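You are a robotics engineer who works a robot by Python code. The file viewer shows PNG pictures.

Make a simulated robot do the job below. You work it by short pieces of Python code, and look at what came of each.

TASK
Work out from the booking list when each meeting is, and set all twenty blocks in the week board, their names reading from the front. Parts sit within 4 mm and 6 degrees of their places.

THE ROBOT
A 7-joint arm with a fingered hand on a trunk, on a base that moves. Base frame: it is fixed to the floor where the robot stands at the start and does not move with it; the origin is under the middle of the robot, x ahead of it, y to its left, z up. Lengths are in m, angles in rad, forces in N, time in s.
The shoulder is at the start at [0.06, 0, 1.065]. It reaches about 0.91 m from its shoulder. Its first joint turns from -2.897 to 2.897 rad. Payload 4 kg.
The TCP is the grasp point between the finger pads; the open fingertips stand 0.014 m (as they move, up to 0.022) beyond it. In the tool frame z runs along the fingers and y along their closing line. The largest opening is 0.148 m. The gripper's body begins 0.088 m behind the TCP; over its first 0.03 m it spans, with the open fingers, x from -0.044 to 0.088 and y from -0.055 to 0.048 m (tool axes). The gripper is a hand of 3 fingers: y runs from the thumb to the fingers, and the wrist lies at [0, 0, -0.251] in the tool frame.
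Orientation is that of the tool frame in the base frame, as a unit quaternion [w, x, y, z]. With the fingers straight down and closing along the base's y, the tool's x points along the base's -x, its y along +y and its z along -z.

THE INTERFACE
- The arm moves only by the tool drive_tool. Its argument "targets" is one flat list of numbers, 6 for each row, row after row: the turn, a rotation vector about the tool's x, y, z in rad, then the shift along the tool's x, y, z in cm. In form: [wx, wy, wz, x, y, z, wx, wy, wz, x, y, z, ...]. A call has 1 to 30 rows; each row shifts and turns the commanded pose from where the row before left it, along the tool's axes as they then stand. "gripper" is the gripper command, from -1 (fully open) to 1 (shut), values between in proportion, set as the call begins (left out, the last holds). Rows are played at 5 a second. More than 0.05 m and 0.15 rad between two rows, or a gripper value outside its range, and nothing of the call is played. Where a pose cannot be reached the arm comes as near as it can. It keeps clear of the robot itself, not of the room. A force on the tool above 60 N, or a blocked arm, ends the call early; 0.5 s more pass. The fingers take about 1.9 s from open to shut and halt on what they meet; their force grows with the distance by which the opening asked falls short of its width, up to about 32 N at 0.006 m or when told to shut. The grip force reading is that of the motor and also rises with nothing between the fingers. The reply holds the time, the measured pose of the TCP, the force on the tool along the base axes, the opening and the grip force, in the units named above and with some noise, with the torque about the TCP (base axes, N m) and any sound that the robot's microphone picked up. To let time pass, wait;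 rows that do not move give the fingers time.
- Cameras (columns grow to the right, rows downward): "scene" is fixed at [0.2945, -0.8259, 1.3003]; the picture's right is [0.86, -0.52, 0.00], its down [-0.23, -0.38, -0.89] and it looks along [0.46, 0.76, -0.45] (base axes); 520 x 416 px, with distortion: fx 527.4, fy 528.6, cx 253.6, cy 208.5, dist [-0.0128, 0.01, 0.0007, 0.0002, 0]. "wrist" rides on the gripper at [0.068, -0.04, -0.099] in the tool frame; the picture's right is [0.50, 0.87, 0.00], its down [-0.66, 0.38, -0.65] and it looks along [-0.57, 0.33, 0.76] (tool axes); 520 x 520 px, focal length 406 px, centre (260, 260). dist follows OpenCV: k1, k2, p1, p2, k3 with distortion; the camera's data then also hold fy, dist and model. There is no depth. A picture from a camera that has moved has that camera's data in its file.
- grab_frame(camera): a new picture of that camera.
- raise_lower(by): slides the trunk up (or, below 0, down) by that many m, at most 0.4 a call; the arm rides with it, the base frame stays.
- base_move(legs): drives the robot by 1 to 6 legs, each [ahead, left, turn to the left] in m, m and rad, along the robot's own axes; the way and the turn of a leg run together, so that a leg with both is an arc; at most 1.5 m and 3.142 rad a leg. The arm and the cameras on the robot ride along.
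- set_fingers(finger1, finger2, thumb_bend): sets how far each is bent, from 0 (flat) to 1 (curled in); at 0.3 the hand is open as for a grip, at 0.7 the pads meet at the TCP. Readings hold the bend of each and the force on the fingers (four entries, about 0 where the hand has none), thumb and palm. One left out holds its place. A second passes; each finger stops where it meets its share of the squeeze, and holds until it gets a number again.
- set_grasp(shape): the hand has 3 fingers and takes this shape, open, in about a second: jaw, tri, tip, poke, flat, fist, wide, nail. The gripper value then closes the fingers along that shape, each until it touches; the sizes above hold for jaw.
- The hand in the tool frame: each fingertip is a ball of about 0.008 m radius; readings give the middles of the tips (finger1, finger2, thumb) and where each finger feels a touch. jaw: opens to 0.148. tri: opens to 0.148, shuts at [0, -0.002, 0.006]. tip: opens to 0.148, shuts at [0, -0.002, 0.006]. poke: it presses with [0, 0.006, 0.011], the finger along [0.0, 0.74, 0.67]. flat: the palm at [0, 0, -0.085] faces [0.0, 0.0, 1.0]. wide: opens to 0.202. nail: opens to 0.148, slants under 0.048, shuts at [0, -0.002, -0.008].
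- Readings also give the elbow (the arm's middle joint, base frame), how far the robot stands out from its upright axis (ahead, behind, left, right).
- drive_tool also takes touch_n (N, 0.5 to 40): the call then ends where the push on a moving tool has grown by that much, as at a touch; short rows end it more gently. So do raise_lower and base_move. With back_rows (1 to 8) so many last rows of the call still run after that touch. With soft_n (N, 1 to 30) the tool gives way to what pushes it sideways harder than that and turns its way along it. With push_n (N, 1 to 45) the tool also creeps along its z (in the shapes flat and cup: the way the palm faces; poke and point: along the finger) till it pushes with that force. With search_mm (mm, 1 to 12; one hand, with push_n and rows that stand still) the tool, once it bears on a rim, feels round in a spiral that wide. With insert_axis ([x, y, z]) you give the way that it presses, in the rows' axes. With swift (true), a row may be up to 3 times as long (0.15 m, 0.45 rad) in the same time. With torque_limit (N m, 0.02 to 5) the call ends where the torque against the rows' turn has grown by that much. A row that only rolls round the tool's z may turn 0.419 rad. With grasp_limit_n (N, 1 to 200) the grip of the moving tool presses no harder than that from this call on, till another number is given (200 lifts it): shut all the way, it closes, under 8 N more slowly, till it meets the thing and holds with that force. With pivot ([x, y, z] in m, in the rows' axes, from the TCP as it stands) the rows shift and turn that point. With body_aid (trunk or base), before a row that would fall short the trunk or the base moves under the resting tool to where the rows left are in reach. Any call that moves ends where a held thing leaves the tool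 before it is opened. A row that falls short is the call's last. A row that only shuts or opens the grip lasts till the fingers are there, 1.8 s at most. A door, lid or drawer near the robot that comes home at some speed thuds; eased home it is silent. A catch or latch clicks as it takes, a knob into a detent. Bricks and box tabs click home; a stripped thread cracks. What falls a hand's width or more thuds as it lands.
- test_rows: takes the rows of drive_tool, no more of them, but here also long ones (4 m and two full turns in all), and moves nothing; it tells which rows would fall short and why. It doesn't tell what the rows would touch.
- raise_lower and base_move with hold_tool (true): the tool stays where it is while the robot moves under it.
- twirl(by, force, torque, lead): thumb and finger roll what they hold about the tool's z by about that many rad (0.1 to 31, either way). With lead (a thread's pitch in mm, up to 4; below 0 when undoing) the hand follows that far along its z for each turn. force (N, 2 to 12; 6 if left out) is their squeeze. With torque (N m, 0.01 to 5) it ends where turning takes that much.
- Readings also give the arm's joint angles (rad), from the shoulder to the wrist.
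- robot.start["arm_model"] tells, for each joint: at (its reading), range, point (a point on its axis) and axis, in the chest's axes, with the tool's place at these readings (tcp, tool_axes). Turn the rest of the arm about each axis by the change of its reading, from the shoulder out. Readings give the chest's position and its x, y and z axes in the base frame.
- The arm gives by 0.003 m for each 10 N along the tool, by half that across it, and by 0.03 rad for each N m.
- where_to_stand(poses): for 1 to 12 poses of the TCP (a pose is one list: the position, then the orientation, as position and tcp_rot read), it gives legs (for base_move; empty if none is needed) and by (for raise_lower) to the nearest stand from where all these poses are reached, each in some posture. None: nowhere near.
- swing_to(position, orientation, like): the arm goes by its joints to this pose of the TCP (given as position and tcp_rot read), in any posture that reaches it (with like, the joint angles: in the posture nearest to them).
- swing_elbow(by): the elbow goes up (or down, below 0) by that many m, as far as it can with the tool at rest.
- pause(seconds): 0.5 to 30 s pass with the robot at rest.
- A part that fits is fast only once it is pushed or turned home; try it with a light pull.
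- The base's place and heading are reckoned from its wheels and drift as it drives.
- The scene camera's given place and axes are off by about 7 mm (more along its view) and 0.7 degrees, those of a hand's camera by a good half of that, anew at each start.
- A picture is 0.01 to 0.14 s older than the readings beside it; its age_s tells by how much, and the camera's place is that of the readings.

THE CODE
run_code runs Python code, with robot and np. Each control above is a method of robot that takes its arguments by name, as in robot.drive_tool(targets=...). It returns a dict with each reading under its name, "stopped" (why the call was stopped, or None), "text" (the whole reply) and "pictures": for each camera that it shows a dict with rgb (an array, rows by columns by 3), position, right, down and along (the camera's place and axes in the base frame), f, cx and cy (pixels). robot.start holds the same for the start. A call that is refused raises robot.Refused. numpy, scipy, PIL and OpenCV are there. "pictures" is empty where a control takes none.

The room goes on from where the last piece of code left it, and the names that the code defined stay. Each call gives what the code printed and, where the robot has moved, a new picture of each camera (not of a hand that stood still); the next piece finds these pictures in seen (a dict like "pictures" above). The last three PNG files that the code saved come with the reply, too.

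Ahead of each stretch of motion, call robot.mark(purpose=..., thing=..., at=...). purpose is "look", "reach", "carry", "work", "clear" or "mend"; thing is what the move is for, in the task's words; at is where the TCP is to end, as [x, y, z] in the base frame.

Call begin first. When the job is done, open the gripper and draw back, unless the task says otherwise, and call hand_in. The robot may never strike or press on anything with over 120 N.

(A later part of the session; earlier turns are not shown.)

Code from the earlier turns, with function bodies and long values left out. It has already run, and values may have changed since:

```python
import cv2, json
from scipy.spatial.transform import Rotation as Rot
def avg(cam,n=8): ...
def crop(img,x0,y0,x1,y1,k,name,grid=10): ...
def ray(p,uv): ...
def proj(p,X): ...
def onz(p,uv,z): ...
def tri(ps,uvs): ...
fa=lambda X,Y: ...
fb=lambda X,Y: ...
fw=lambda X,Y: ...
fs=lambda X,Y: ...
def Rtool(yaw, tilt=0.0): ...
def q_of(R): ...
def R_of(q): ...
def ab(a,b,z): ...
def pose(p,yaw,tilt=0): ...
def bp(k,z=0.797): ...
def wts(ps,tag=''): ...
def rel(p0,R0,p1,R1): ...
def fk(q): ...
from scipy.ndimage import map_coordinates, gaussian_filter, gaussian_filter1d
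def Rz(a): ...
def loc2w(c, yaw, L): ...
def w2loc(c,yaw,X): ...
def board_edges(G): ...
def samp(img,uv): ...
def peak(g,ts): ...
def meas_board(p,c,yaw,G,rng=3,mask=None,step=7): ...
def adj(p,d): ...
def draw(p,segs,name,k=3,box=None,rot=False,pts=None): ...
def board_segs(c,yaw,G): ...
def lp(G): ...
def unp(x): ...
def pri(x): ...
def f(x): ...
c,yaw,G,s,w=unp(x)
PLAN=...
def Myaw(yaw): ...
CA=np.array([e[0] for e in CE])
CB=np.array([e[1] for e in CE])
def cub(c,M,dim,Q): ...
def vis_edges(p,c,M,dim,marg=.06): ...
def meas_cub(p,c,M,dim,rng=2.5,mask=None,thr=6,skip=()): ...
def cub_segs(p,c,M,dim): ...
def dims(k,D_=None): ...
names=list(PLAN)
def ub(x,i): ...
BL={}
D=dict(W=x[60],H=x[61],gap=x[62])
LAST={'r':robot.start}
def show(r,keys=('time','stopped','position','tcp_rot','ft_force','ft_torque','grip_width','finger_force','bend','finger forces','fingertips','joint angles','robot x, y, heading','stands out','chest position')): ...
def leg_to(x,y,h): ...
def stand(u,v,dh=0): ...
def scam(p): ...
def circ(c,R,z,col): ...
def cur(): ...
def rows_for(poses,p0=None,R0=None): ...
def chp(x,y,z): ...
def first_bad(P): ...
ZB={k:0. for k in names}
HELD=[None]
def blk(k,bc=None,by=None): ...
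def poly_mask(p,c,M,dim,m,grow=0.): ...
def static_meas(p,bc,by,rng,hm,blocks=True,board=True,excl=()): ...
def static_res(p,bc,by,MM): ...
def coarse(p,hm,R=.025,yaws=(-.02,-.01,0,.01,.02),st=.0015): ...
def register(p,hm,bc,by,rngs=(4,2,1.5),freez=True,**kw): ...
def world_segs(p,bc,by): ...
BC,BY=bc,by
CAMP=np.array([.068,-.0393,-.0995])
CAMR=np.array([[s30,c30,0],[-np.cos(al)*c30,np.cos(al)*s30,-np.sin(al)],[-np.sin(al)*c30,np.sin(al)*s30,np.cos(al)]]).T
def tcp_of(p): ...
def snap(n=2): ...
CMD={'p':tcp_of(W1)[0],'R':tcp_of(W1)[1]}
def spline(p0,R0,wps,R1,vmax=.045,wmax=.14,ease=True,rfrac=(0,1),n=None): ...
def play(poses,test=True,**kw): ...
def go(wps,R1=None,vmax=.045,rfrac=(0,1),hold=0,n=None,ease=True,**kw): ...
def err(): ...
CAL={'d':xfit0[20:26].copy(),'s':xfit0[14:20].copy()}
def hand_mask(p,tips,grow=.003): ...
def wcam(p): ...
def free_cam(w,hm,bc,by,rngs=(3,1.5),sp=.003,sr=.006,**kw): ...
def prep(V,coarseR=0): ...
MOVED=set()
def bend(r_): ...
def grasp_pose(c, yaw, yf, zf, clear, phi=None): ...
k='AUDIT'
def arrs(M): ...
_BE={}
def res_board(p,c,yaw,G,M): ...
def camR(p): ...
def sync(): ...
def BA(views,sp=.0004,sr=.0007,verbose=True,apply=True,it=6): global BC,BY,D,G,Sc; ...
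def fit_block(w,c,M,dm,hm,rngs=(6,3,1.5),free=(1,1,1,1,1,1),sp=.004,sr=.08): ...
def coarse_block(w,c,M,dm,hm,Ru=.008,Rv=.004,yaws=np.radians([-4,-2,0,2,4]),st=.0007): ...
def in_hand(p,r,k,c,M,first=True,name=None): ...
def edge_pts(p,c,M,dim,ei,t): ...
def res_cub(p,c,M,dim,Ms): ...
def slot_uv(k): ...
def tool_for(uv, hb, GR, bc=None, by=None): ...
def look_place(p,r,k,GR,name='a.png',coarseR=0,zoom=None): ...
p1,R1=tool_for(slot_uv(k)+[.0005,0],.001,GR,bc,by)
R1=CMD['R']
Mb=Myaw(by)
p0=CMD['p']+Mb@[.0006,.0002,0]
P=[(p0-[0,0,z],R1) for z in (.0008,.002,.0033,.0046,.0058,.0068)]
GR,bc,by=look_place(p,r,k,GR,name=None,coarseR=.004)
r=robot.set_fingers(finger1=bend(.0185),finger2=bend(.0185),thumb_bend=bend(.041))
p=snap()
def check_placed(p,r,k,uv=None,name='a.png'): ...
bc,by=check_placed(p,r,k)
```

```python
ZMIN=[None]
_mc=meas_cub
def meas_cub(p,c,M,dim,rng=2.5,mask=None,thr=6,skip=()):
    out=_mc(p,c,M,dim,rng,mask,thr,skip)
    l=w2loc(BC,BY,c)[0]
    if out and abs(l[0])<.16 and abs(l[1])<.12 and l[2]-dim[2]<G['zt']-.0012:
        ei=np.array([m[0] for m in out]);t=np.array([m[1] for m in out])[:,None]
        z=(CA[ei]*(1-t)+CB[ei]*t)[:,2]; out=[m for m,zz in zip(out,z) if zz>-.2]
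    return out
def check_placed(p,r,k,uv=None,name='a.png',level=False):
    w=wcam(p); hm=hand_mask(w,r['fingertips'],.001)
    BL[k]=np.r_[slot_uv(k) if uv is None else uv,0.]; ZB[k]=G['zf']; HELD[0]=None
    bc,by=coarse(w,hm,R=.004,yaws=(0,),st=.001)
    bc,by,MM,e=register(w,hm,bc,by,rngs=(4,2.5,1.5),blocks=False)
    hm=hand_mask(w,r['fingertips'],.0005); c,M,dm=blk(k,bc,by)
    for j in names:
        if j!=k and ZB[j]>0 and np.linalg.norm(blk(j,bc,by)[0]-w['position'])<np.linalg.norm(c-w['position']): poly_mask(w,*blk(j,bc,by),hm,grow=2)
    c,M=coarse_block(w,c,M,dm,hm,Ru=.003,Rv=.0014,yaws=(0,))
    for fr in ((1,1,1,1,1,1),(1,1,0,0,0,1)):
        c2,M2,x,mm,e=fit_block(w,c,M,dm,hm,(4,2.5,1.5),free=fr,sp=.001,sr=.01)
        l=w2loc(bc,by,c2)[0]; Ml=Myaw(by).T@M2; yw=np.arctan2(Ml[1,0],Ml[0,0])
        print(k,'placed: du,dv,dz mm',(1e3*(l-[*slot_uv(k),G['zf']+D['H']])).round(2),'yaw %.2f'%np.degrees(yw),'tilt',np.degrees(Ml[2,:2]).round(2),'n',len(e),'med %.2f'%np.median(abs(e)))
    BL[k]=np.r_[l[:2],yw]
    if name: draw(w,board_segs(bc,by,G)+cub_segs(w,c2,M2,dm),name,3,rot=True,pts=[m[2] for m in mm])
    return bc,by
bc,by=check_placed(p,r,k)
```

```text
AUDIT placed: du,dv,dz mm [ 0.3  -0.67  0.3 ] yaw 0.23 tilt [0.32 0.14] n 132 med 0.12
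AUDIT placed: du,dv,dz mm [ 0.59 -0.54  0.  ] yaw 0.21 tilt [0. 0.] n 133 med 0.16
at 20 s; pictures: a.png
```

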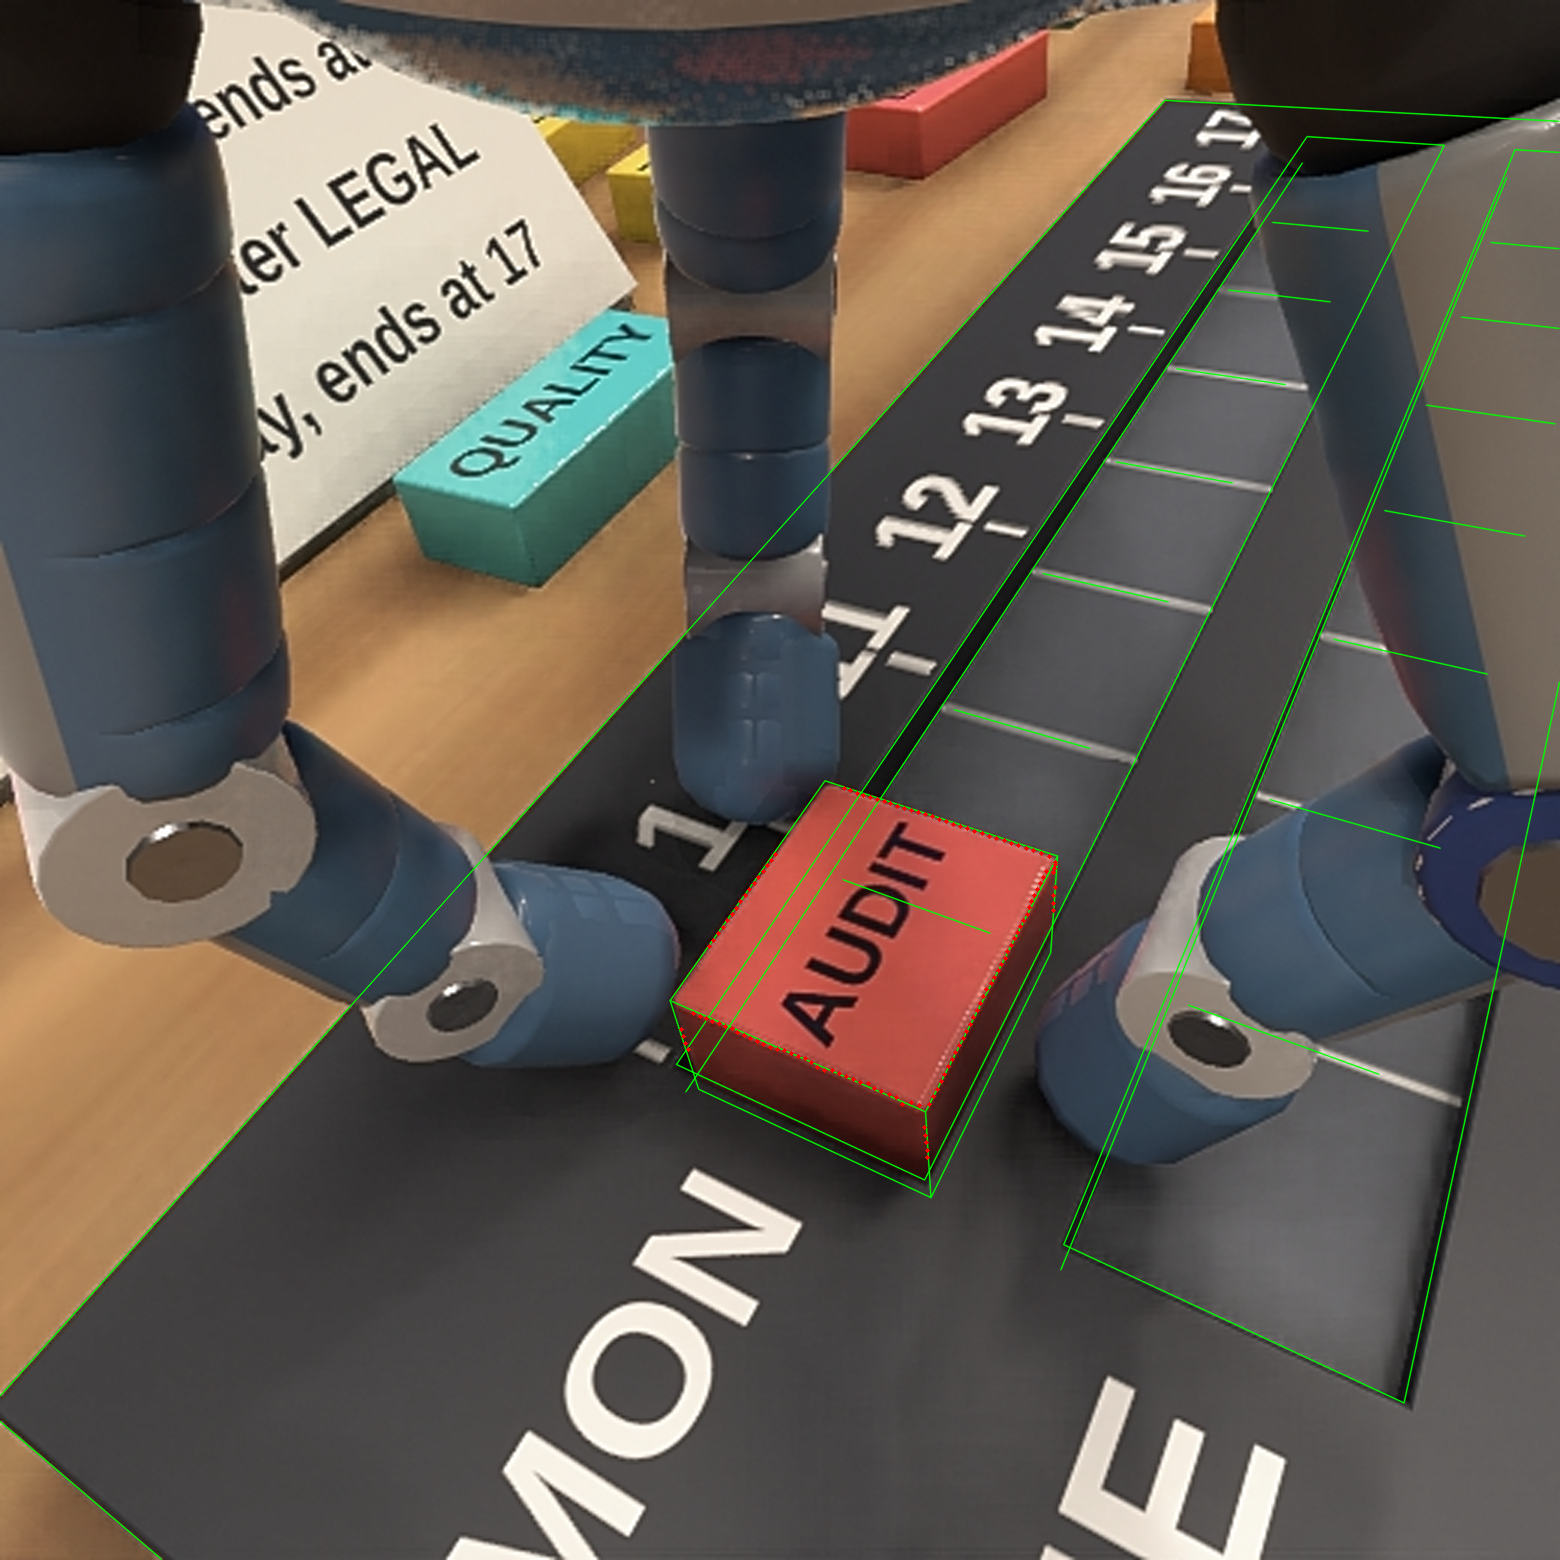

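```python
def gval(r_): return float(1-2*(2*(r_-.008))/.148)
RPRE=.037
def pre_pose(k,c=None,yaw=None):
    if c is None: c=blk(k)[0]; yaw=BY+BL[k][2]
    if PLAN[k][2]==1: return grasp_pose(c,yaw,.0068,.0008,.0015)
    return grasp_pose(c,yaw,RPRE/2,.001,.003)
def reach(k,hover=.026,lift=.035,via=None,**kw):
    pg,Rg=pre_pose(k); robot.mark(purpose='reach',thing=k+' block',at=pg.tolist())
    sync(); p0=CMD['p']; ph=pg+[0,0,hover]; zc=max(p0[2]+lift,ph[2]+.012)
    wps=([[p0[0],p0[1],zc]] if lift else [])+(via or [])+[[ph[0],ph[1],zc],ph]
    r=go(wps,Rg,rfrac=(.1 if lift else 0,.92),**kw); return r
def look_pick(k,name='a.png',R=.005):
    p=snap(); r=LAST['r']; w=wcam(p); hm=hand_mask(w,r['fingertips'],.001)
    bc,by=coarse(w,hm,R=R,yaws=(0,) if R<.008 else (-.015,0,.015),st=.001 if R<.008 else .0015)
    bc,by,MM,e=register(w,hm,bc,by,rngs=(4,2.5,1.5))
    c,M,dm=blk(k,bc,by); c1,M1=coarse_block(w,c,M,dm,hm,Ru=.002,Rv=.002,yaws=np.radians([-2,0,2]))
    c2,M2,x,mm,e2=fit_block(w,c1,M1,dm,hm,(4,2.5,1.5),free=(1,1,1,0,0,1),sp=.001,sr=.03)
    yaw=np.arctan2(M2[1,1],M2[0,1])
    print(k,'seen: shift mm',(1e3*(c2-blk(k)[0])).round(1),'vs reg',(1e3*(c2-c)).round(1),'dyaw %.2f'%np.degrees(yaw-BY-BL[k][2]),'n',len(e),len(e2),'med %.2f %.2f'%(np.median(abs(e)),np.median(abs(e2))))
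    if name: draw(w,world_segs(w,bc,by)+[(*s,(255,255,0)) for s in cub_segs(w,c2,M2,dm)],name,2,rot=True)
    PICK.update(k=k,c=c2,M=M2,yaw=yaw,bc=bc,by=by); return c2,yaw
PICK={}
k='DESIGN'; r=reach(k,gripper=gval(RPRE)); show(r,('time','ft_force','fingertips','joint angles')); look_pick(k); print(err())
```

```text
time 22.9
  ft_force [0.0, 0.3, 0.5]
  fingertips [[0.032, 0.0184, 0.0071], [-0.0323, 0.0182, 0.0059], [-0.0003, -0.0377, 0.0056]]
  joint angles [0.185, 0.974, -0.216, 1.201, 0.276, 0.874, -0.419]
DESIGN seen: shift mm [-0.1 -0.4  0.9] vs reg [-0.   0.   0.1] dyaw 0.05 n 553 261 med 0.14 0.16
('meas-cmd mm', array([ 0.1132, -1.4561,  0.3648]), 'mrad', array([ 1.6385,  0.3841, -1.4468]), 'read-cam mm', array([-0.1263,  0.4682, -0.9165]))
at 23 s; pictures: scene, wrist, a.png
```

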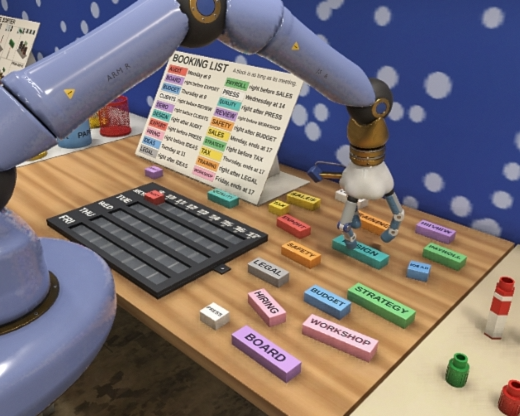

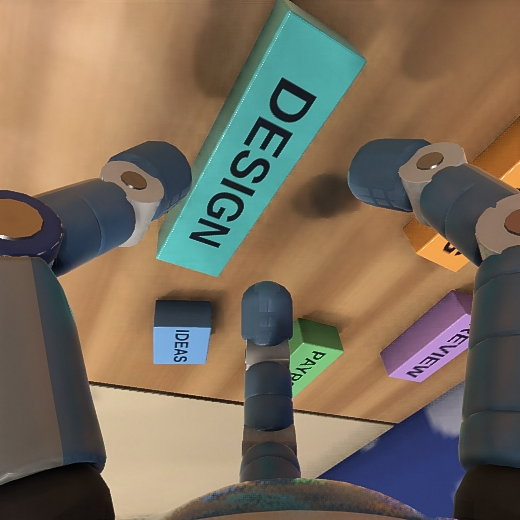

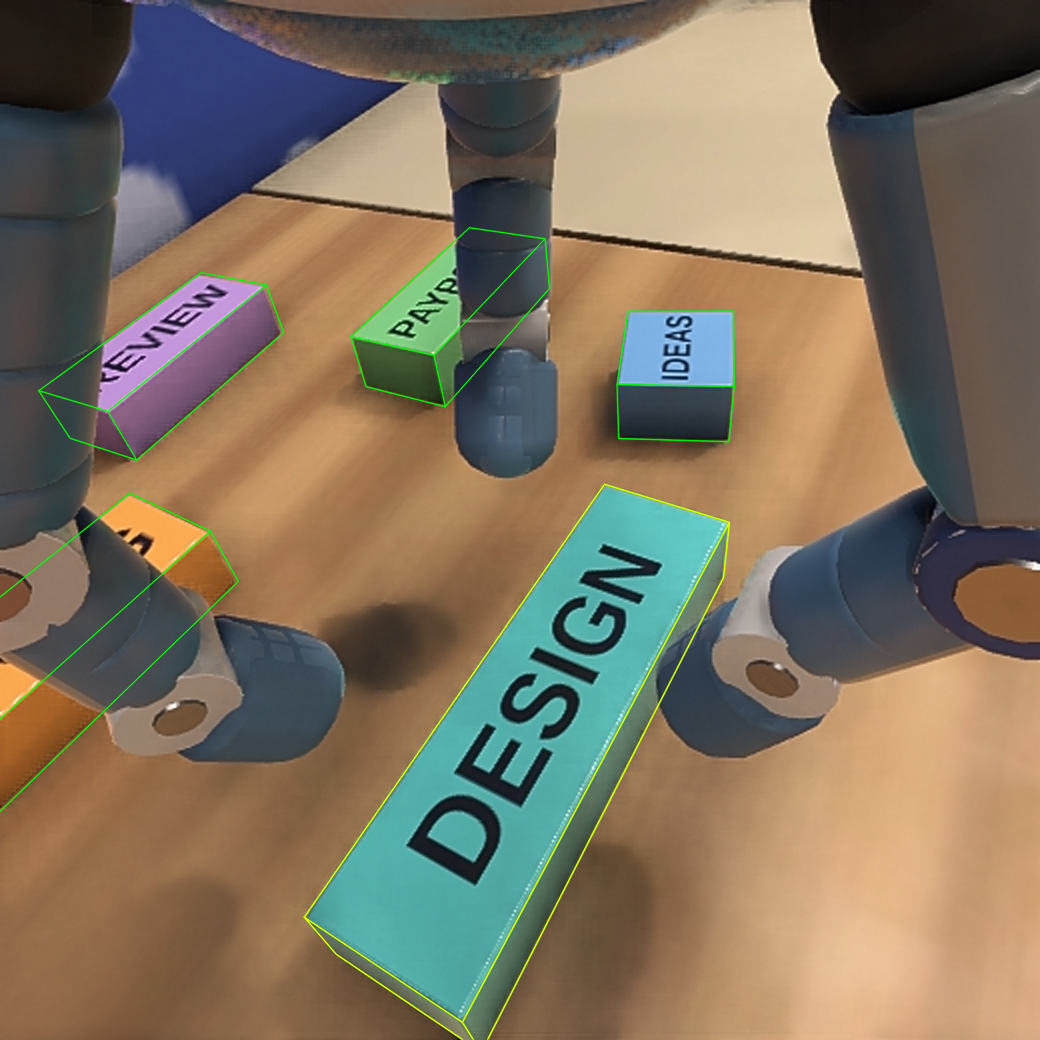

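```python
def grip(name='b.png',**kw):
    k=PICK['k']; pg,Rg=pre_pose(k,PICK['c'],PICK['yaw']); sync()
    r=go([pg],Rg,vmax=.011,**kw)
    if r['stopped']: return None
    if PLAN[k][2]==1: r=robot.set_fingers(thumb_bend=bend(.032)); LAST['r']=r
    else: r=play([(CMD['p'],CMD['R'])],test=False,gripper=1,grasp_limit_n=9)
    show(r,('time','ft_force','grip_width','finger forces','fingertips'))
    MOVED.add(k); HELD[0]=k; p=snap()
    return in_hand(p,r,k,PICK['c'],PICK['M'],name=name)
GR=grip(); print(LAST['r']['text'])
```

```text
time 25.3
  ft_force [0.7, -0.2, 0.2]
  grip_width 0.0375
  finger forces [0.8, 0.9, 0.0, 0.0, 1.2, 0.0]
  fingertips [[0.0213, 0.0132, 0.0053], [-0.0201, 0.0126, 0.0074], [0.0004, -0.0302, 0.0059]]
DESIGN fit n 260 med 0.14 tips [[-21.4, 22.1, 2.5], [20.0, 21.8, 0.3], [-0.6, -20.9, -3.3]] tilt deg [0.03 0.31] bottom z-ZT 1.1
time: 25.3
position: [0.9072, -0.1902, 0.8046]
tcp_rot: [0.039, 0.622, 0.78, 0.05]
ft_force: [0.7, -0.2, 0.2]
mean force: [-0.05, 0.0, 0.18]
ft_torque: [0.03, -0.01, -0.01]
grip_width: 0.0375
finger_force: 0.0
shape: jaw
bend: [0.61, 0.61, 0.58]
finger forces: [0.8, 0.9, 0.0, 0.0, 1.2, 0.0]
fingertips: [[0.0213, 0.0132, 0.0053], [-0.0201, 0.0126, 0.0074], [0.0004, -0.0302, 0.0059]]
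touch: [[0.0212, 0.0057, 0.0065], [-0.0207, 0.0063, 0.0074], [-0.0003, -0.0259, 0.0067]]
joint angles: [0.187, 1.014, -0.208, 1.199, 0.281, 0.833, -0.421]
elbow: [0.597, -0.159, 1.2118]
joints allow a turn about the tool's z of: [3.84, -3.142]
trunk travel left (down, up): [-0.5, 0.09]
robot x, y, heading: [0.2338, -0.1965, 0.271]
stands out: [0.69, 0.338, 0.323, 0.282]
chest position: [0.2331, -0.1954, 1.0652]
chest axes: [[0.9632, 0.2688, -0.0001], [-0.2688, 0.9632, 0.0], [0.0001, 0.0001, 1.0]]
at 25 s; pictures: scene, wrist, b.png
```

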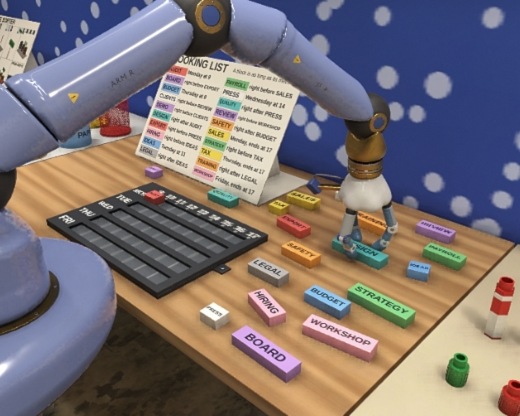

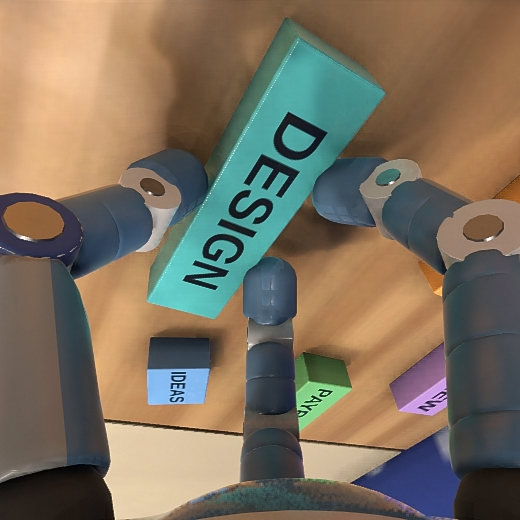

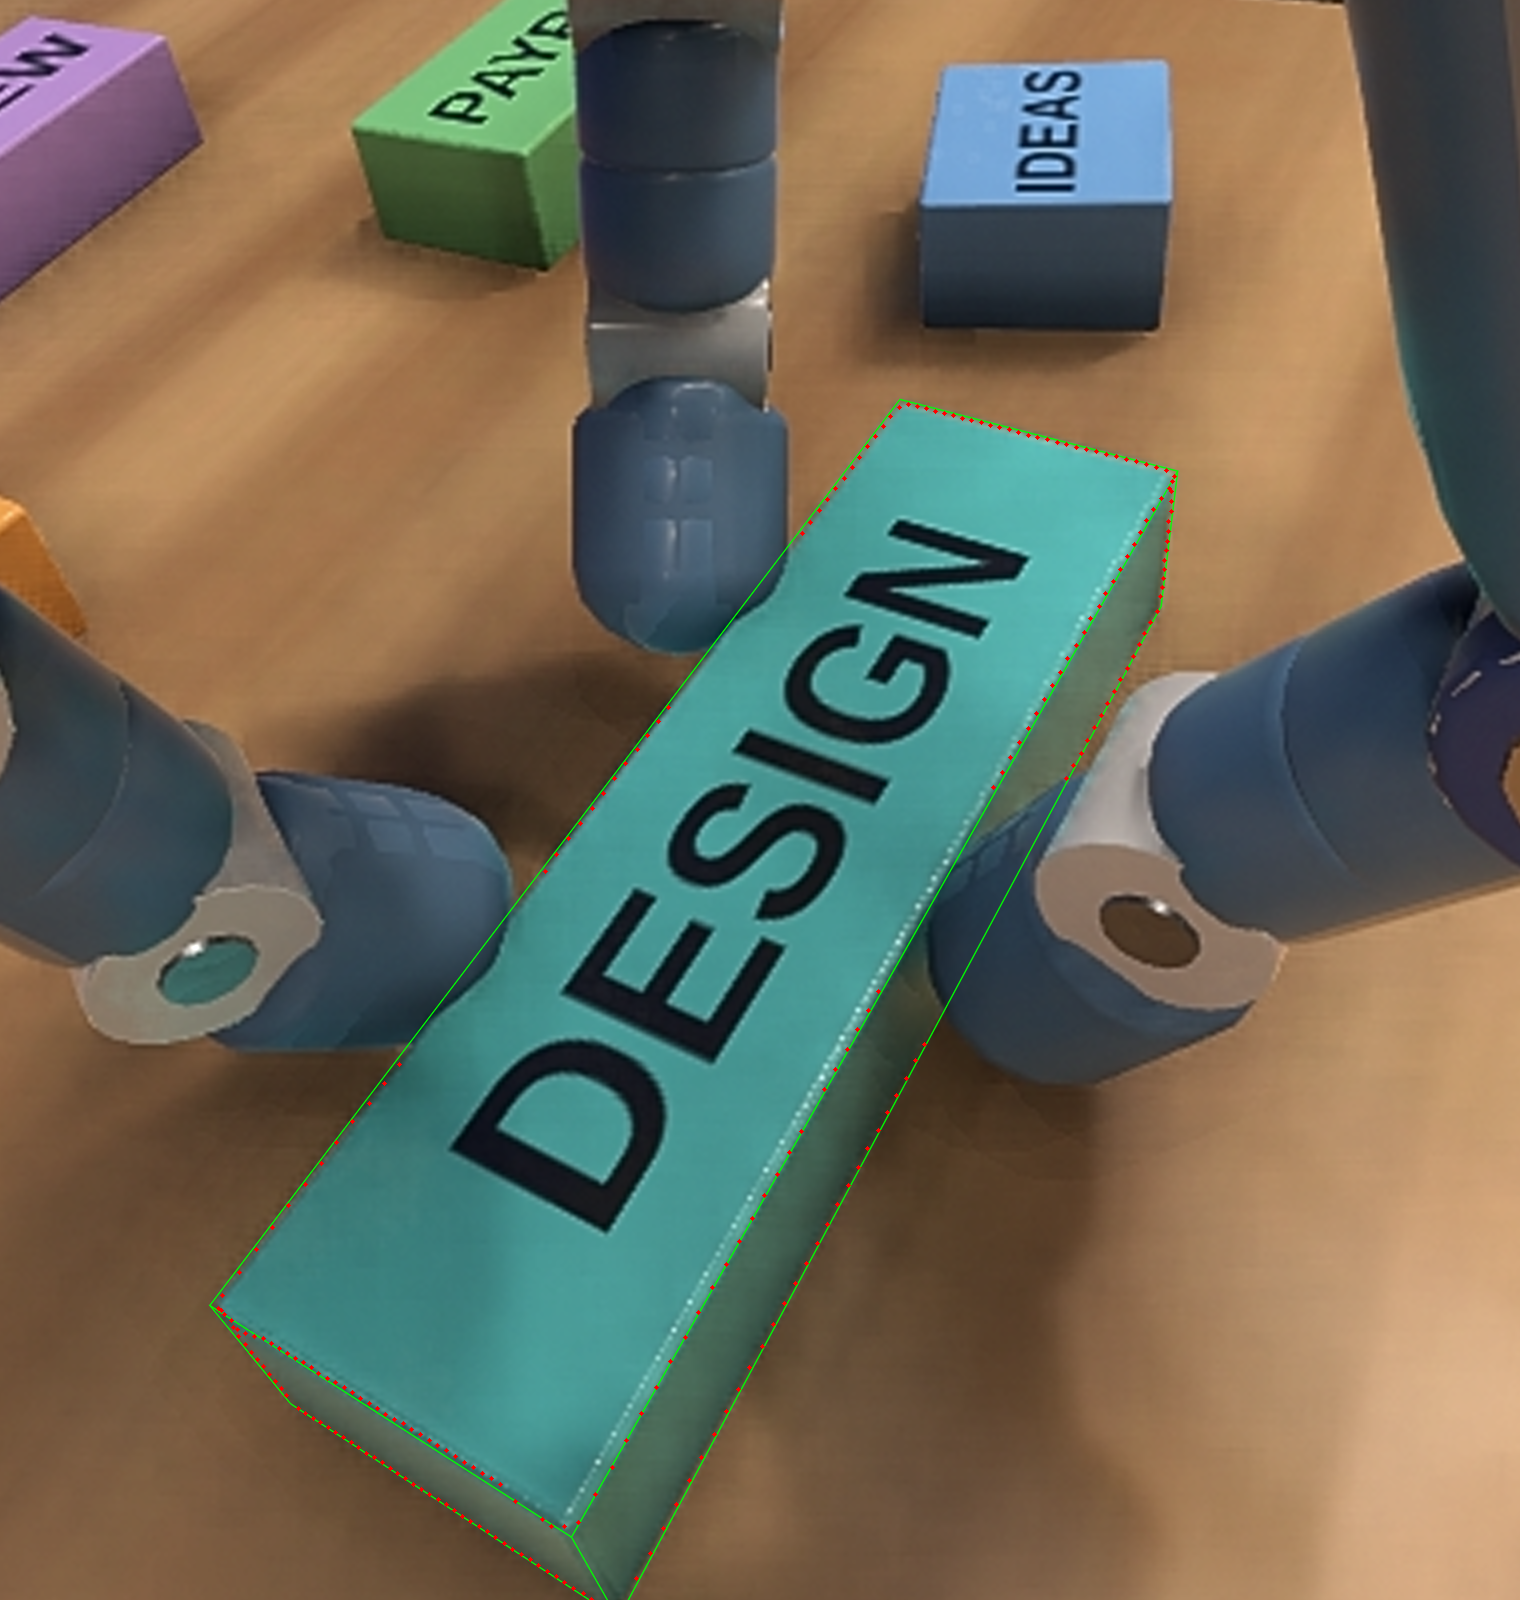

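```python
r=robot.pause(seconds=.5); LAST['r']=r; show(r,('time','grip_width','finger_force','finger forces','fingertips','touch'))
p=snap(); pt,Rt=tcp_of(p); GR=in_hand(p,r,k,pt+Rt@GR[0],Rt@GR[1])
```

```text
time 25.8
  grip_width 0.0323
  finger_force 0.1
  finger forces [0.5, 2.1, 0.0, 0.0, 2.6, 0.1]
  fingertips [[0.0181, 0.0106, 0.0059], [-0.015, 0.0104, 0.0076], [0.0006, -0.0333, 0.0057]]
  touch [[0.0179, 0.0036, 0.0075], [-0.0146, 0.0043, 0.0071], [0.0, -0.0263, 0.007]]
DESIGN fit n 264 med 0.13 tips [[-17.7, 21.5, 1.6], [15.4, 21.3, -0.1], [-0.5, -22.2, -3.3]] tilt deg [0.06 0.46] bottom z-ZT 1.0
at 26 s; pictures: scene, wrist
```

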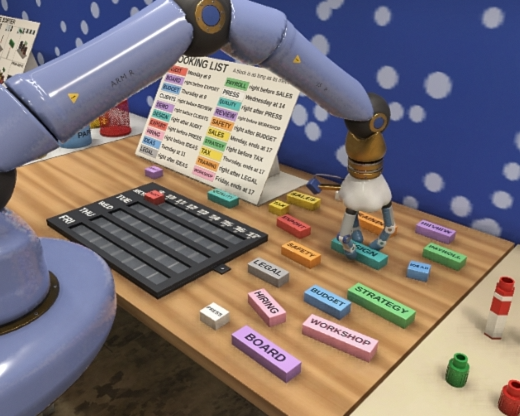

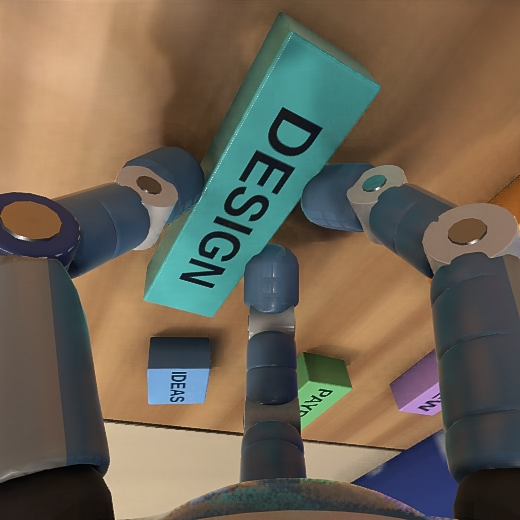

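```python
q=robot.grab_frame(camera='wrist')['pictures']['wrist']; print(np.abs(q['rgb'].astype(int)-p['rgb']).mean())
r=robot.set_fingers(finger1=bend(.019),finger2=bend(.019),thumb_bend=bend(.027)); LAST['r']=r; show(r,('time','grip_width','finger_force','finger forces','fingertips','touch','bend'))
p=snap(); pt,Rt=tcp_of(p); GR=in_hand(p,r,k,pt+Rt@GR[0],Rt@GR[1])
```

```text
1.8182359467455622
  time 26.8
  grip_width 0.0299
  finger_force 7.9
  finger forces [5.2, 2.4, 0.1, 0.1, 7.8, 0.0]
  fingertips [[0.0162, 0.0119, 0.0073], [-0.0195, 0.0113, 0.0081], [-0.0007, -0.03, 0.0078]]
  touch [[0.0157, 0.0065, 0.0068], [-0.0197, 0.0052, 0.007], [0.0006, -0.0236, 0.0079]]
  bend [0.63, 0.61, 0.59]
DESIGN fit n 253 med 0.14 tips [[-17.9, 20.3, 0.4], [17.8, 21.0, -0.5], [0.4, -20.7, -5.1]] tilt deg [-0.06  0.35] bottom z-ZT 1.1
at 27 s; pictures: scene, wrist
```

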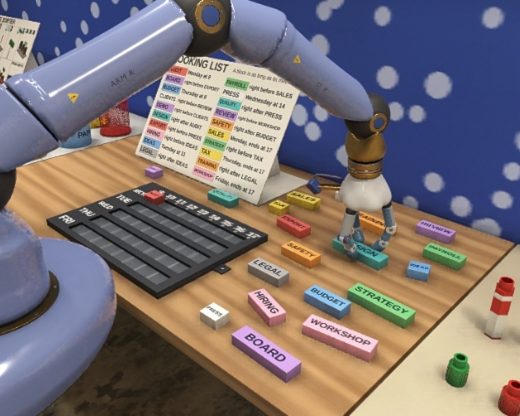

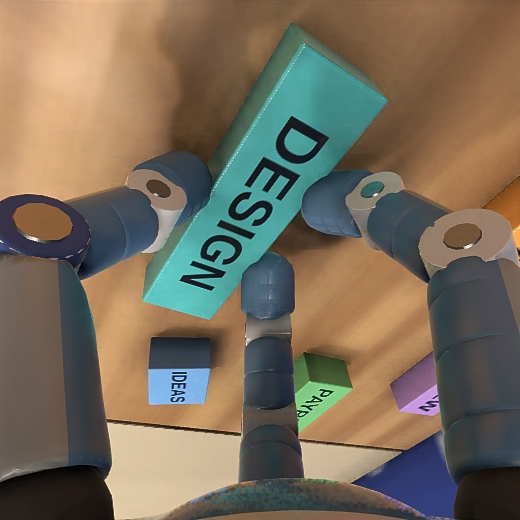

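```python
def row_of(k): return sorted([j for j in names if PLAN[j][0]==PLAN[k][0]],key=lambda j:PLAN[j][1])
def window(k):
    # allowed du of block k between what is placed in its row (or the slot's ends)
    L=dims(k)[0]; u=slot_uv(k)[0]; lo=-G['sl']; hi=G['sl']
    for j in row_of(k):
        if j!=k and ZB[j]>0:
            if PLAN[j][1]<PLAN[k][1]: lo=max(lo,BL[j][0]+dims(j)[0]/2)
            else: hi=min(hi,BL[j][0]-dims(j)[0]/2)
    return lo+L/2-u,hi-L/2-u
def carry(k,GR,du=.005,h=.006,up=.04,via=None,lift=True,**kw):
    ph,Rh=tool_for(slot_uv(k)+[du,0],h,GR)
    robot.mark(purpose='carry',thing=k+' block',at=tool_for(slot_uv(k),-.004,GR)[0].tolist())
    sync(); p0=CMD['p']; zc=ph[2]+up
    r=go(([[p0[0],p0[1],zc]] if lift else [])+(via or [])+[[ph[0],ph[1],zc],ph],Rh,rfrac=(.08 if lift else 0,.9),**kw); show(r,('time','ft_force','finger forces'))
    return r
PL={}
def look_place(k,GR,name='a.png',coarseR=.004,zoom=None):
    p=snap(); r=LAST['r']; pt,Rt=tcp_of(p); w=wcam(p)
    GR2=in_hand(p,r,k,pt+Rt@GR[0],Rt@GR[1],first=True,name=zoom); c,M=pt+Rt@GR2[0],Rt@GR2[1]
    hm=hand_mask(w,r['fingertips'],.001); poly_mask(w,c,M,dims(k),hm,grow=5)
    bc,by=coarse(w,hm,R=coarseR,yaws=(-.015,0,.015) if coarseR>.008 else (0,),st=.001 if coarseR<.008 else .0015)
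    bc,by,MM,e=register(w,hm,bc,by,rngs=(5,2.5,1.5),blocks=False)
    l=w2loc(bc,by,c-M[:,2]*D['H'])[0]; Ml=Myaw(by).T@M; d=l-[*slot_uv(k),G['zt']]; yw=np.arctan2(Ml[1,0],Ml[0,0])
    print('  board shift',(1e3*(bc-BC)).round(1),'mrad %.1f'%(1e3*(by-BY)),'n',len(e),'med %.2f'%np.median(abs(e)),'| block du,dv,h',(1e3*d).round(2),'yaw %.2f'%np.degrees(yw),'window',np.round(1e3*np.array(window(k)),1))
    if name: draw(w,world_segs(w,bc,by)+[(*s,(255,255,0)) for s in cub_segs(w,c,M,dims(k))],name,3,rot=True,pts=[m[2] for m in MM['board']])
    PL.update(GR=GR2,bc=bc,by=by,d=d,yaw=yw,tilt=Ml[2,:2]); return GR2
r=carry(k,GR); GR=look_place(k,GR); print(err())
```

```text
time 30.2
  ft_force [0.4, 0.2, -0.1]
  finger forces [4.4, 2.7, 0.0, 0.0, 7.2, 0.1]
DESIGN fit n 234 med 0.14 tips [[-17.4, 20.1, 0.9], [20.0, 21.5, -0.7], [-0.3, -20.3, -3.5]] tilt deg [ 1.13 -0.05] bottom z-ZT 17.2
  board shift [ 0.6 -1.3 -0.6] mrad 0.5 n 88 med 0.07 | block du,dv,h [ 4.19 -0.83  3.84] yaw 0.75 window [ -0.1 144.5]
('meas-cmd mm', array([-0.7915, -0.629 , -2.5505]), 'mrad', array([-0.3184,  0.682 ,  5.0675]), 'read-cam mm', array([ 0.5014,  0.3893, -0.6475]))
at 30 s; pictures: scene, wrist, a.png
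```

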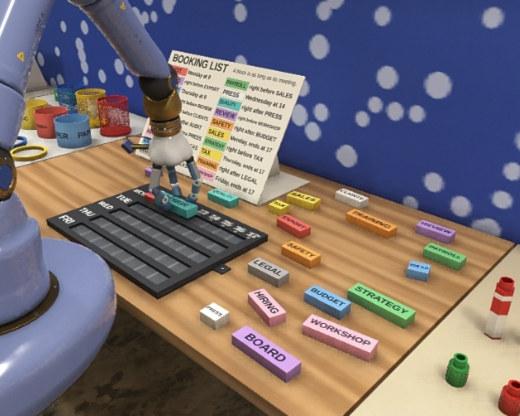

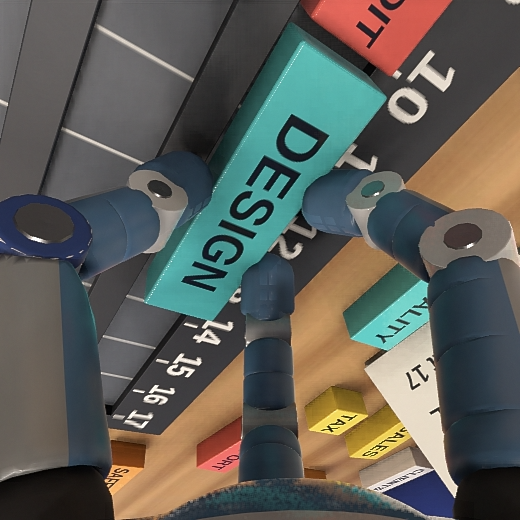

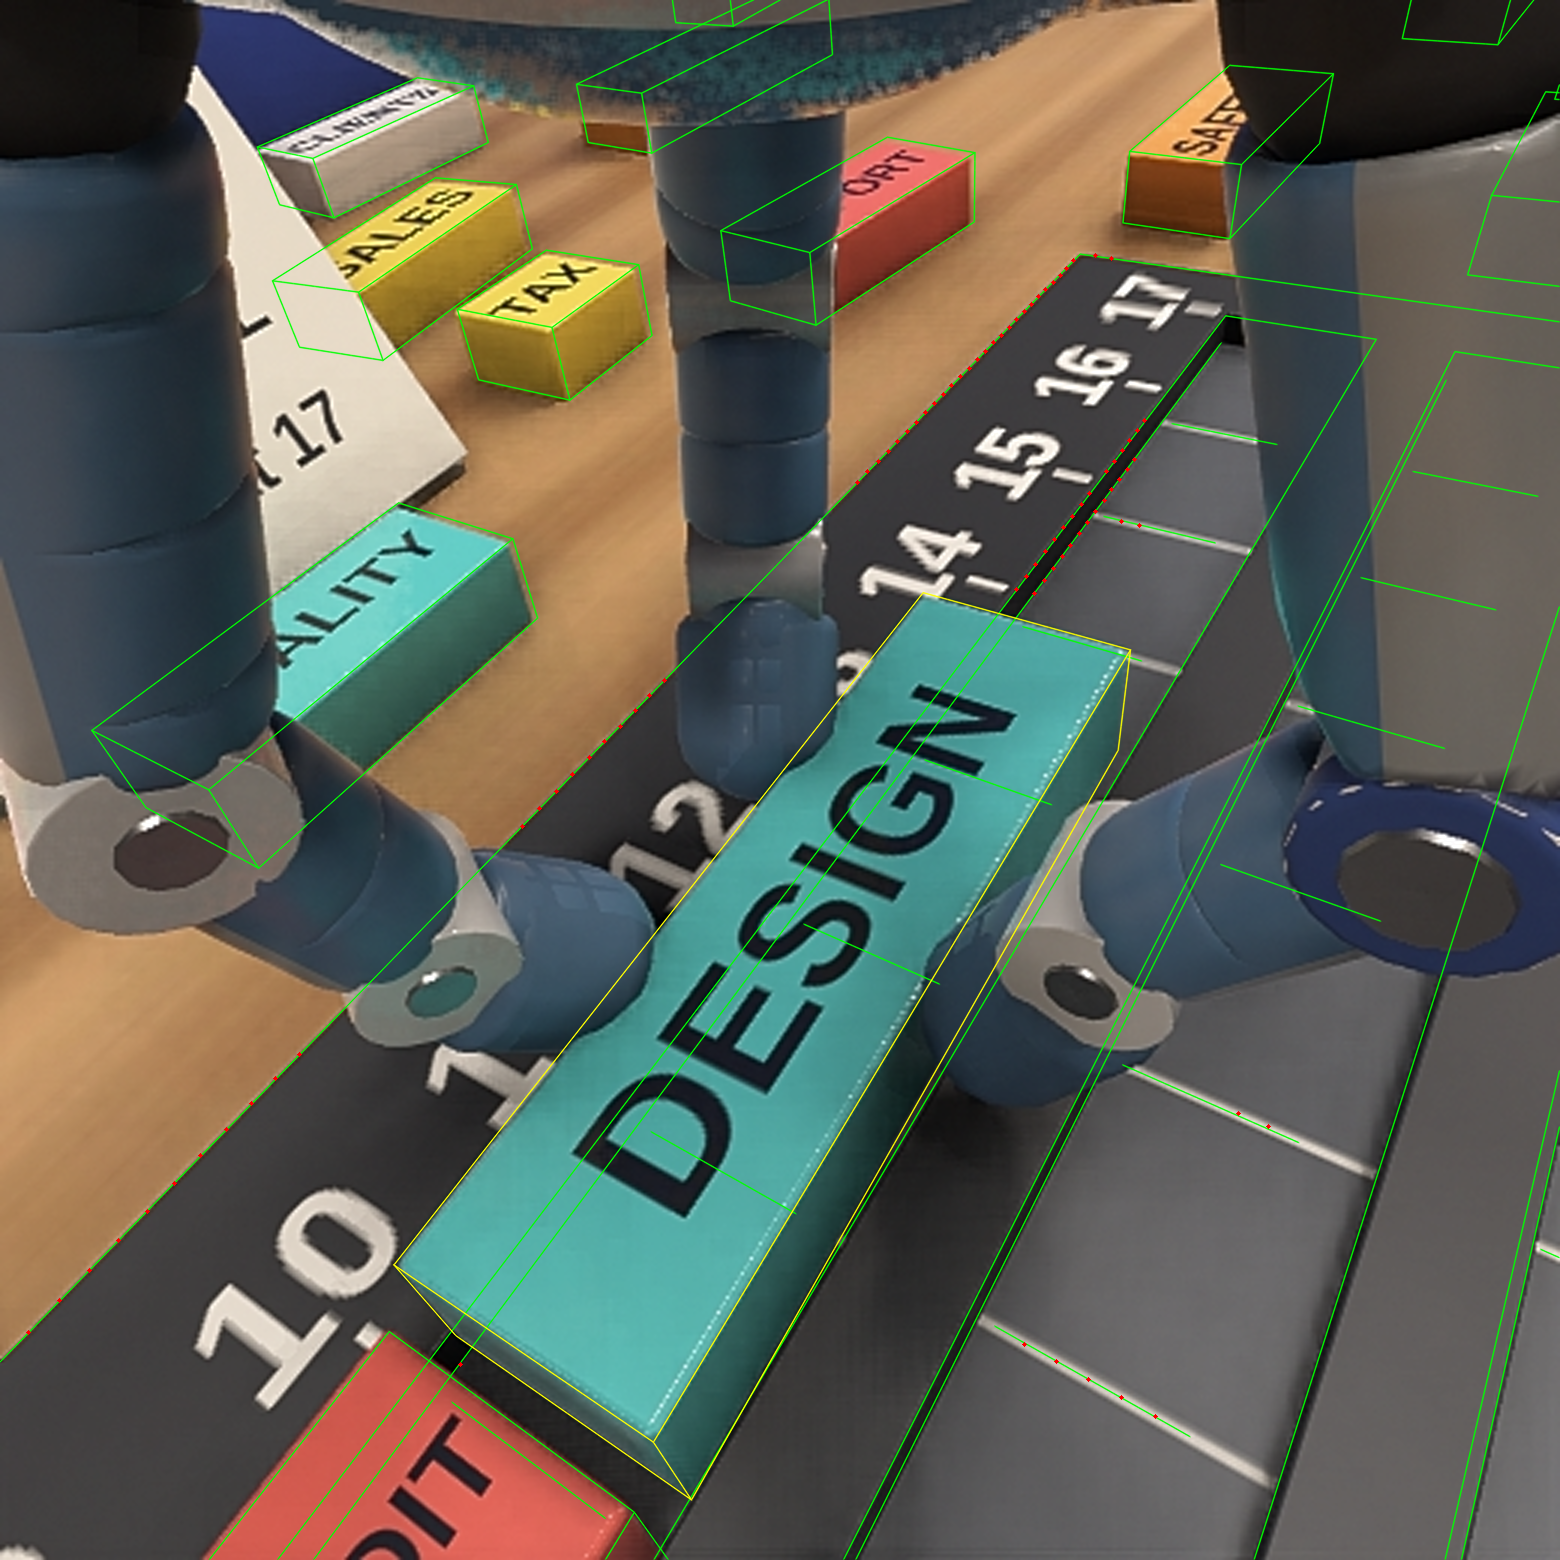

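```python
Rm=CAMR@Rot.from_rotvec(CAL['d'][3:]).as_matrix(); Pm=CAMP+CAMR@CAL['d'][:3]
def disc(uv,az,side,off):
    e=np.array([np.cos(np.radians(az)),np.sin(np.radians(az)),0]); n=side*np.array([-e[1],e[0],0]); d=Rm@[(uv[0]-260)/406.2,(uv[1]-260)/406.2,1]
    X=Pm+d*(off-Pm@n)/(d@n); return round(X@e,4),round(X[2],4)
for rr,uv,az,sd_,off in [(.038,(131,178),270,1,.009),(.038,(8,215),270,1,.01),(.0476,(99,166),270,1,.009),(.03,(158,187),270,1,.009),(.03,(38,218),270,1,.01),(.0145,(357,189),30,-1,.009),(.0145,(445,236),30,-1,.01),(.0374,(432,160),30,-1,.009),(.082,(10,125),270,1,.009)]: print(rr,disc(uv,az,sd_,off))
```

```text
0.038 (np.float64(0.0456), np.float64(-0.0161))
0.038 (np.float64(0.0617), np.float64(-0.0452))
0.0476 (np.float64(0.0533), np.float64(-0.0172))
0.03 (np.float64(0.0388), np.float64(-0.0147))
0.03 (np.float64(0.0574), np.float64(-0.0431))
0.0145 (np.float64(0.0323), np.float64(-0.0104))
0.0145 (np.float64(0.0455), np.float64(-0.041))
0.0374 (np.float64(0.0518), np.float64(-0.0127))
0.082 (np.float64(0.0734), np.float64(-0.017))
at 30 s; pictures: none, as the robot has not moved
```

```python
def hand_mask(p,tips,grow=.003):
    m=np.zeros((520,520),np.uint8)
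    Rm=CAMR@Rot.from_rotvec(CAL['d'][3:]).as_matrix(); Pm=CAMP+CAMR@CAL['d'][:3]; ez=np.array([0,0,1.])
    for t,az in zip(tips,(30,150,270)):
        e=np.array([np.cos(np.radians(az)),np.sin(np.radians(az)),0]);t=np.array(t); rr=t@e; lat=t-rr*e-t[2]*ez
        if az==270:
            d=e*np.interp(rr,[.008,.03,.038,.0476,.082],[.022,.0388,.0456,.0533,.076])+ez*np.interp(rr,[.008,.03,.0476],[-.011,-.0147,-.017])
            mid=e*np.interp(rr,[.008,.03,.038,.082],[.042,.0574,.0617,.068])+ez*np.interp(rr,[.008,.038],[-.041,-.045])
        else:
            d=e*np.interp(rr,[.0145,.0374,.082],[.031,.051,.078])+ez*np.interp(rr,[.0145,.0374,.082],[-.0104,-.0127,-.017])
            mid=e*np.interp(rr,[.0145,.038,.082],[.0455,.062,.068])+ez*np.interp(rr,[.008,.038],[-.041,-.045])
        b=e*.040+[0,0,-.088]; t=t-.0015*e
        for P0,P1,rad in((t,d+lat,.0098),(d+lat,mid+lat*.6,.0115),(mid+lat*.6,b,.0118)):
            for s_ in np.linspace(0,1,12):
                X=P0*(1-s_)+P1*s_; c=(X-Pm)@Rm
                if c[2]<.008: continue
                ph=np.linspace(0,2*np.pi,16,endpoint=False); n=c/np.linalg.norm(c); a=np.cross(n,[0,1,0]);a/=np.linalg.norm(a);b2=np.cross(n,a)
                Y=c+(rad+grow*min(1,c[2]/.1))*(np.outer(np.cos(ph),a)+np.outer(np.sin(ph),b2)); Y[:,2]=np.maximum(Y[:,2],.004)
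                U=np.clip(Y[:,:2]/Y[:,2:]*406.2+260,-3000,3000); cv2.fillConvexPoly(m,cv2.convexHull(U.round().astype(np.int32)),1)
    m[474:]=1
    return m
_be=board_edges
def board_edges(G):
    E=_be(G); zt,zf,sl,sw=G['zt'],G['zf'],G['sl'],G['sw']
    for r_ in range(5):
        v=(2-r_)*G['rp']
        E.append(([-sl,v-sw,zf],[sl,v-sw,zf],([0,1,0],1),'nearF',r_))
        E.append(([sl,v-sw,zf],[sl,v+sw,zf],([1,0,0],-1),'rightF',r_))
    return E
_BE.clear()
def meas_board(p,c,yaw,G,rng=3,mask=None,step=7):
    gray=p['rgb'].astype(float).mean(2); H,Wd=gray.shape; out=[]
    ts=np.arange(-rng-1,rng+1.01,.25); cl=w2loc(c,yaw,p['position'])[0]; dep=G['zt']-G['zf']
    for ei,(a,b,kind,nm,r) in enumerate(board_edges(G)):
        a=np.array(a);b=np.array(b)
        if nm=='oR' and cl[0]>G['u1']: continue
        if nm=='oL' and cl[0]<G['u0']: continue
        if nm=='frontT' and abs(cl[1]-G['v0'])<.02: continue
        if nm=='frontB' and cl[1]>G['v0']-.02: continue
        n=max(3,int(np.linalg.norm(b-a)/.0025)); tt=(np.arange(n)+1)/(n+1); Lc=a+np.outer(tt,b-a)
        X=loc2w(c,yaw,Lc); zc=((X-p['position'])@camR(p))[:,2]; front=zc>.03
        if not front.any(): continue
        U=proj(p,X); U2=proj(p,loc2w(c,yaw,a+np.outer(tt+.001,b-a))); Dd=U2-U; Dd/=np.linalg.norm(Dd,axis=1,keepdims=True); N=np.c_[-Dd[:,1],Dd[:,0]]
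        sg=np.ones(n)
        if kind!='ridge':
            U3=proj(p,loc2w(c,yaw,Lc+1e-3*np.array(kind[0]))); N*=np.sign(((U3-U)*N).sum(1))[:,None]; sg=sg*kind[1]
            if nm in('farT','farF','nearT','nearF','leftT','rightT','rightF'):
                L0=Lc.copy();L0[:,2]=G['zf'];L1=Lc.copy();L1[:,2]=G['zt']
                wpx=((proj(p,loc2w(c,yaw,L1))-proj(p,loc2w(c,yaw,L0)))*N).sum(1)   # top minus floor, along N
                if nm=='farT': sg=np.where(wpx>2.5,1,np.where(wpx<-1.5,-1,0))
                if nm=='farF': sg=np.where(wpx>2.5,-1,0)
                if nm=='nearT': sg=np.where(wpx<-2.5,-1,np.where(wpx>1.5,1,0))
                if nm=='nearF': sg=np.where(wpx<-2.5,1,0)
                if nm in('leftT','rightT'): sg=np.where(wpx>2.5,1,np.where(wpx<-1.5,-1,0))
                if nm=='rightF': sg=np.where(wpx>2.5,-1,0)
            if nm=='frontT' and cl[1]>G['v0']: sg=-sg
        last=None
        for t,u,d,nn,fr,s1,z1 in zip(tt,U,Dd,N,front,sg,zc):
            if not fr or s1==0 or not(6<u[0]<Wd-7 and 6<u[1]<H-7): continue
            if mask is not None and mask[int(u[1]),int(u[0])]: continue
            if last is not None and np.linalg.norm(u-last)<3.5: continue
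            last=u
            pr=np.mean([samp(gray,u+np.outer(ts,nn)+k*d) for k in(-1.5,-.5,.5,1.5)],0)
            if kind=='ridge':
                wpx=.0016*p['f']/z1
                g=gaussian_filter1d(pr,max(2.,4*wpx*.4),mode='nearest'); s,m=peak(g-np.percentile(g,10),ts); ok=m>4
            else:
                g=s1*gaussian_filter1d(pr,2,order=1,mode='nearest')*4; s,m=peak(g,ts); ok=m>4
            if s is not None and ok and abs(s)<=rng: out.append((ei,t,u+s*nn,nn))
    return out
def board_segs(c,yaw,G,all_=False): return [tuple(loc2w(c,yaw,[e[0],e[1]])) for e in board_edges(G)]
GR=look_place(k,GR,name=None)
p=LAST['p'];w=wcam(p);hm=hand_mask(w,r['fingertips'],.001); pt,Rt=tcp_of(p); poly_mask(w,pt+Rt@GR[0],Rt@GR[1],dims(k),hm,grow=5)
bc,by,MM,e=register(w,hm,PL['bc'],PL['by'],rngs=(2,),blocks=False); E=board_edges(G); ei=np.array([m[0] for m in MM['board']])
for i in np.unique(ei): print(E[i][3],E[i][4],(ei==i).sum(),np.median(e[ei==i]).round(2))
w2=dict(w);w2['rgb']=(w['rgb']*(1-.3*hm[...,None])+np.array([0,60,0])*hm[...,None]).astype(np.uint8)
draw(w2,[],'a.png',3,rot=True,pts=[m[2] for m in MM['board']])
```

```text
DESIGN fit n 222 med 0.13 tips [[-17.4, 20.1, 0.9], [20.0, 21.5, -0.7], [-0.3, -20.3, -3.5]] tilt deg [1.12 0.04] bottom z-ZT 17.2
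  board shift [ 0.4 -1.2 -0.2] mrad 1.1 n 207 med 0.13 | block du,dv,h [ 4.37 -0.55  3.5 ] yaw 0.72 window [ -0.1 144.5]
farT 0 19 -0.18
farF 0 20 0.06
nearT 0 17 -0.15
line 0 8 0.58
line 0 5 0.62
farT 1 22 -0.99
farF 1 23 0.04
line 1 8 -0.07
line 1 8 -0.06
farT 2 13 0.21
back -1 55 0.06
oR -1 9 0.14
at 30 s; pictures: a.png
```

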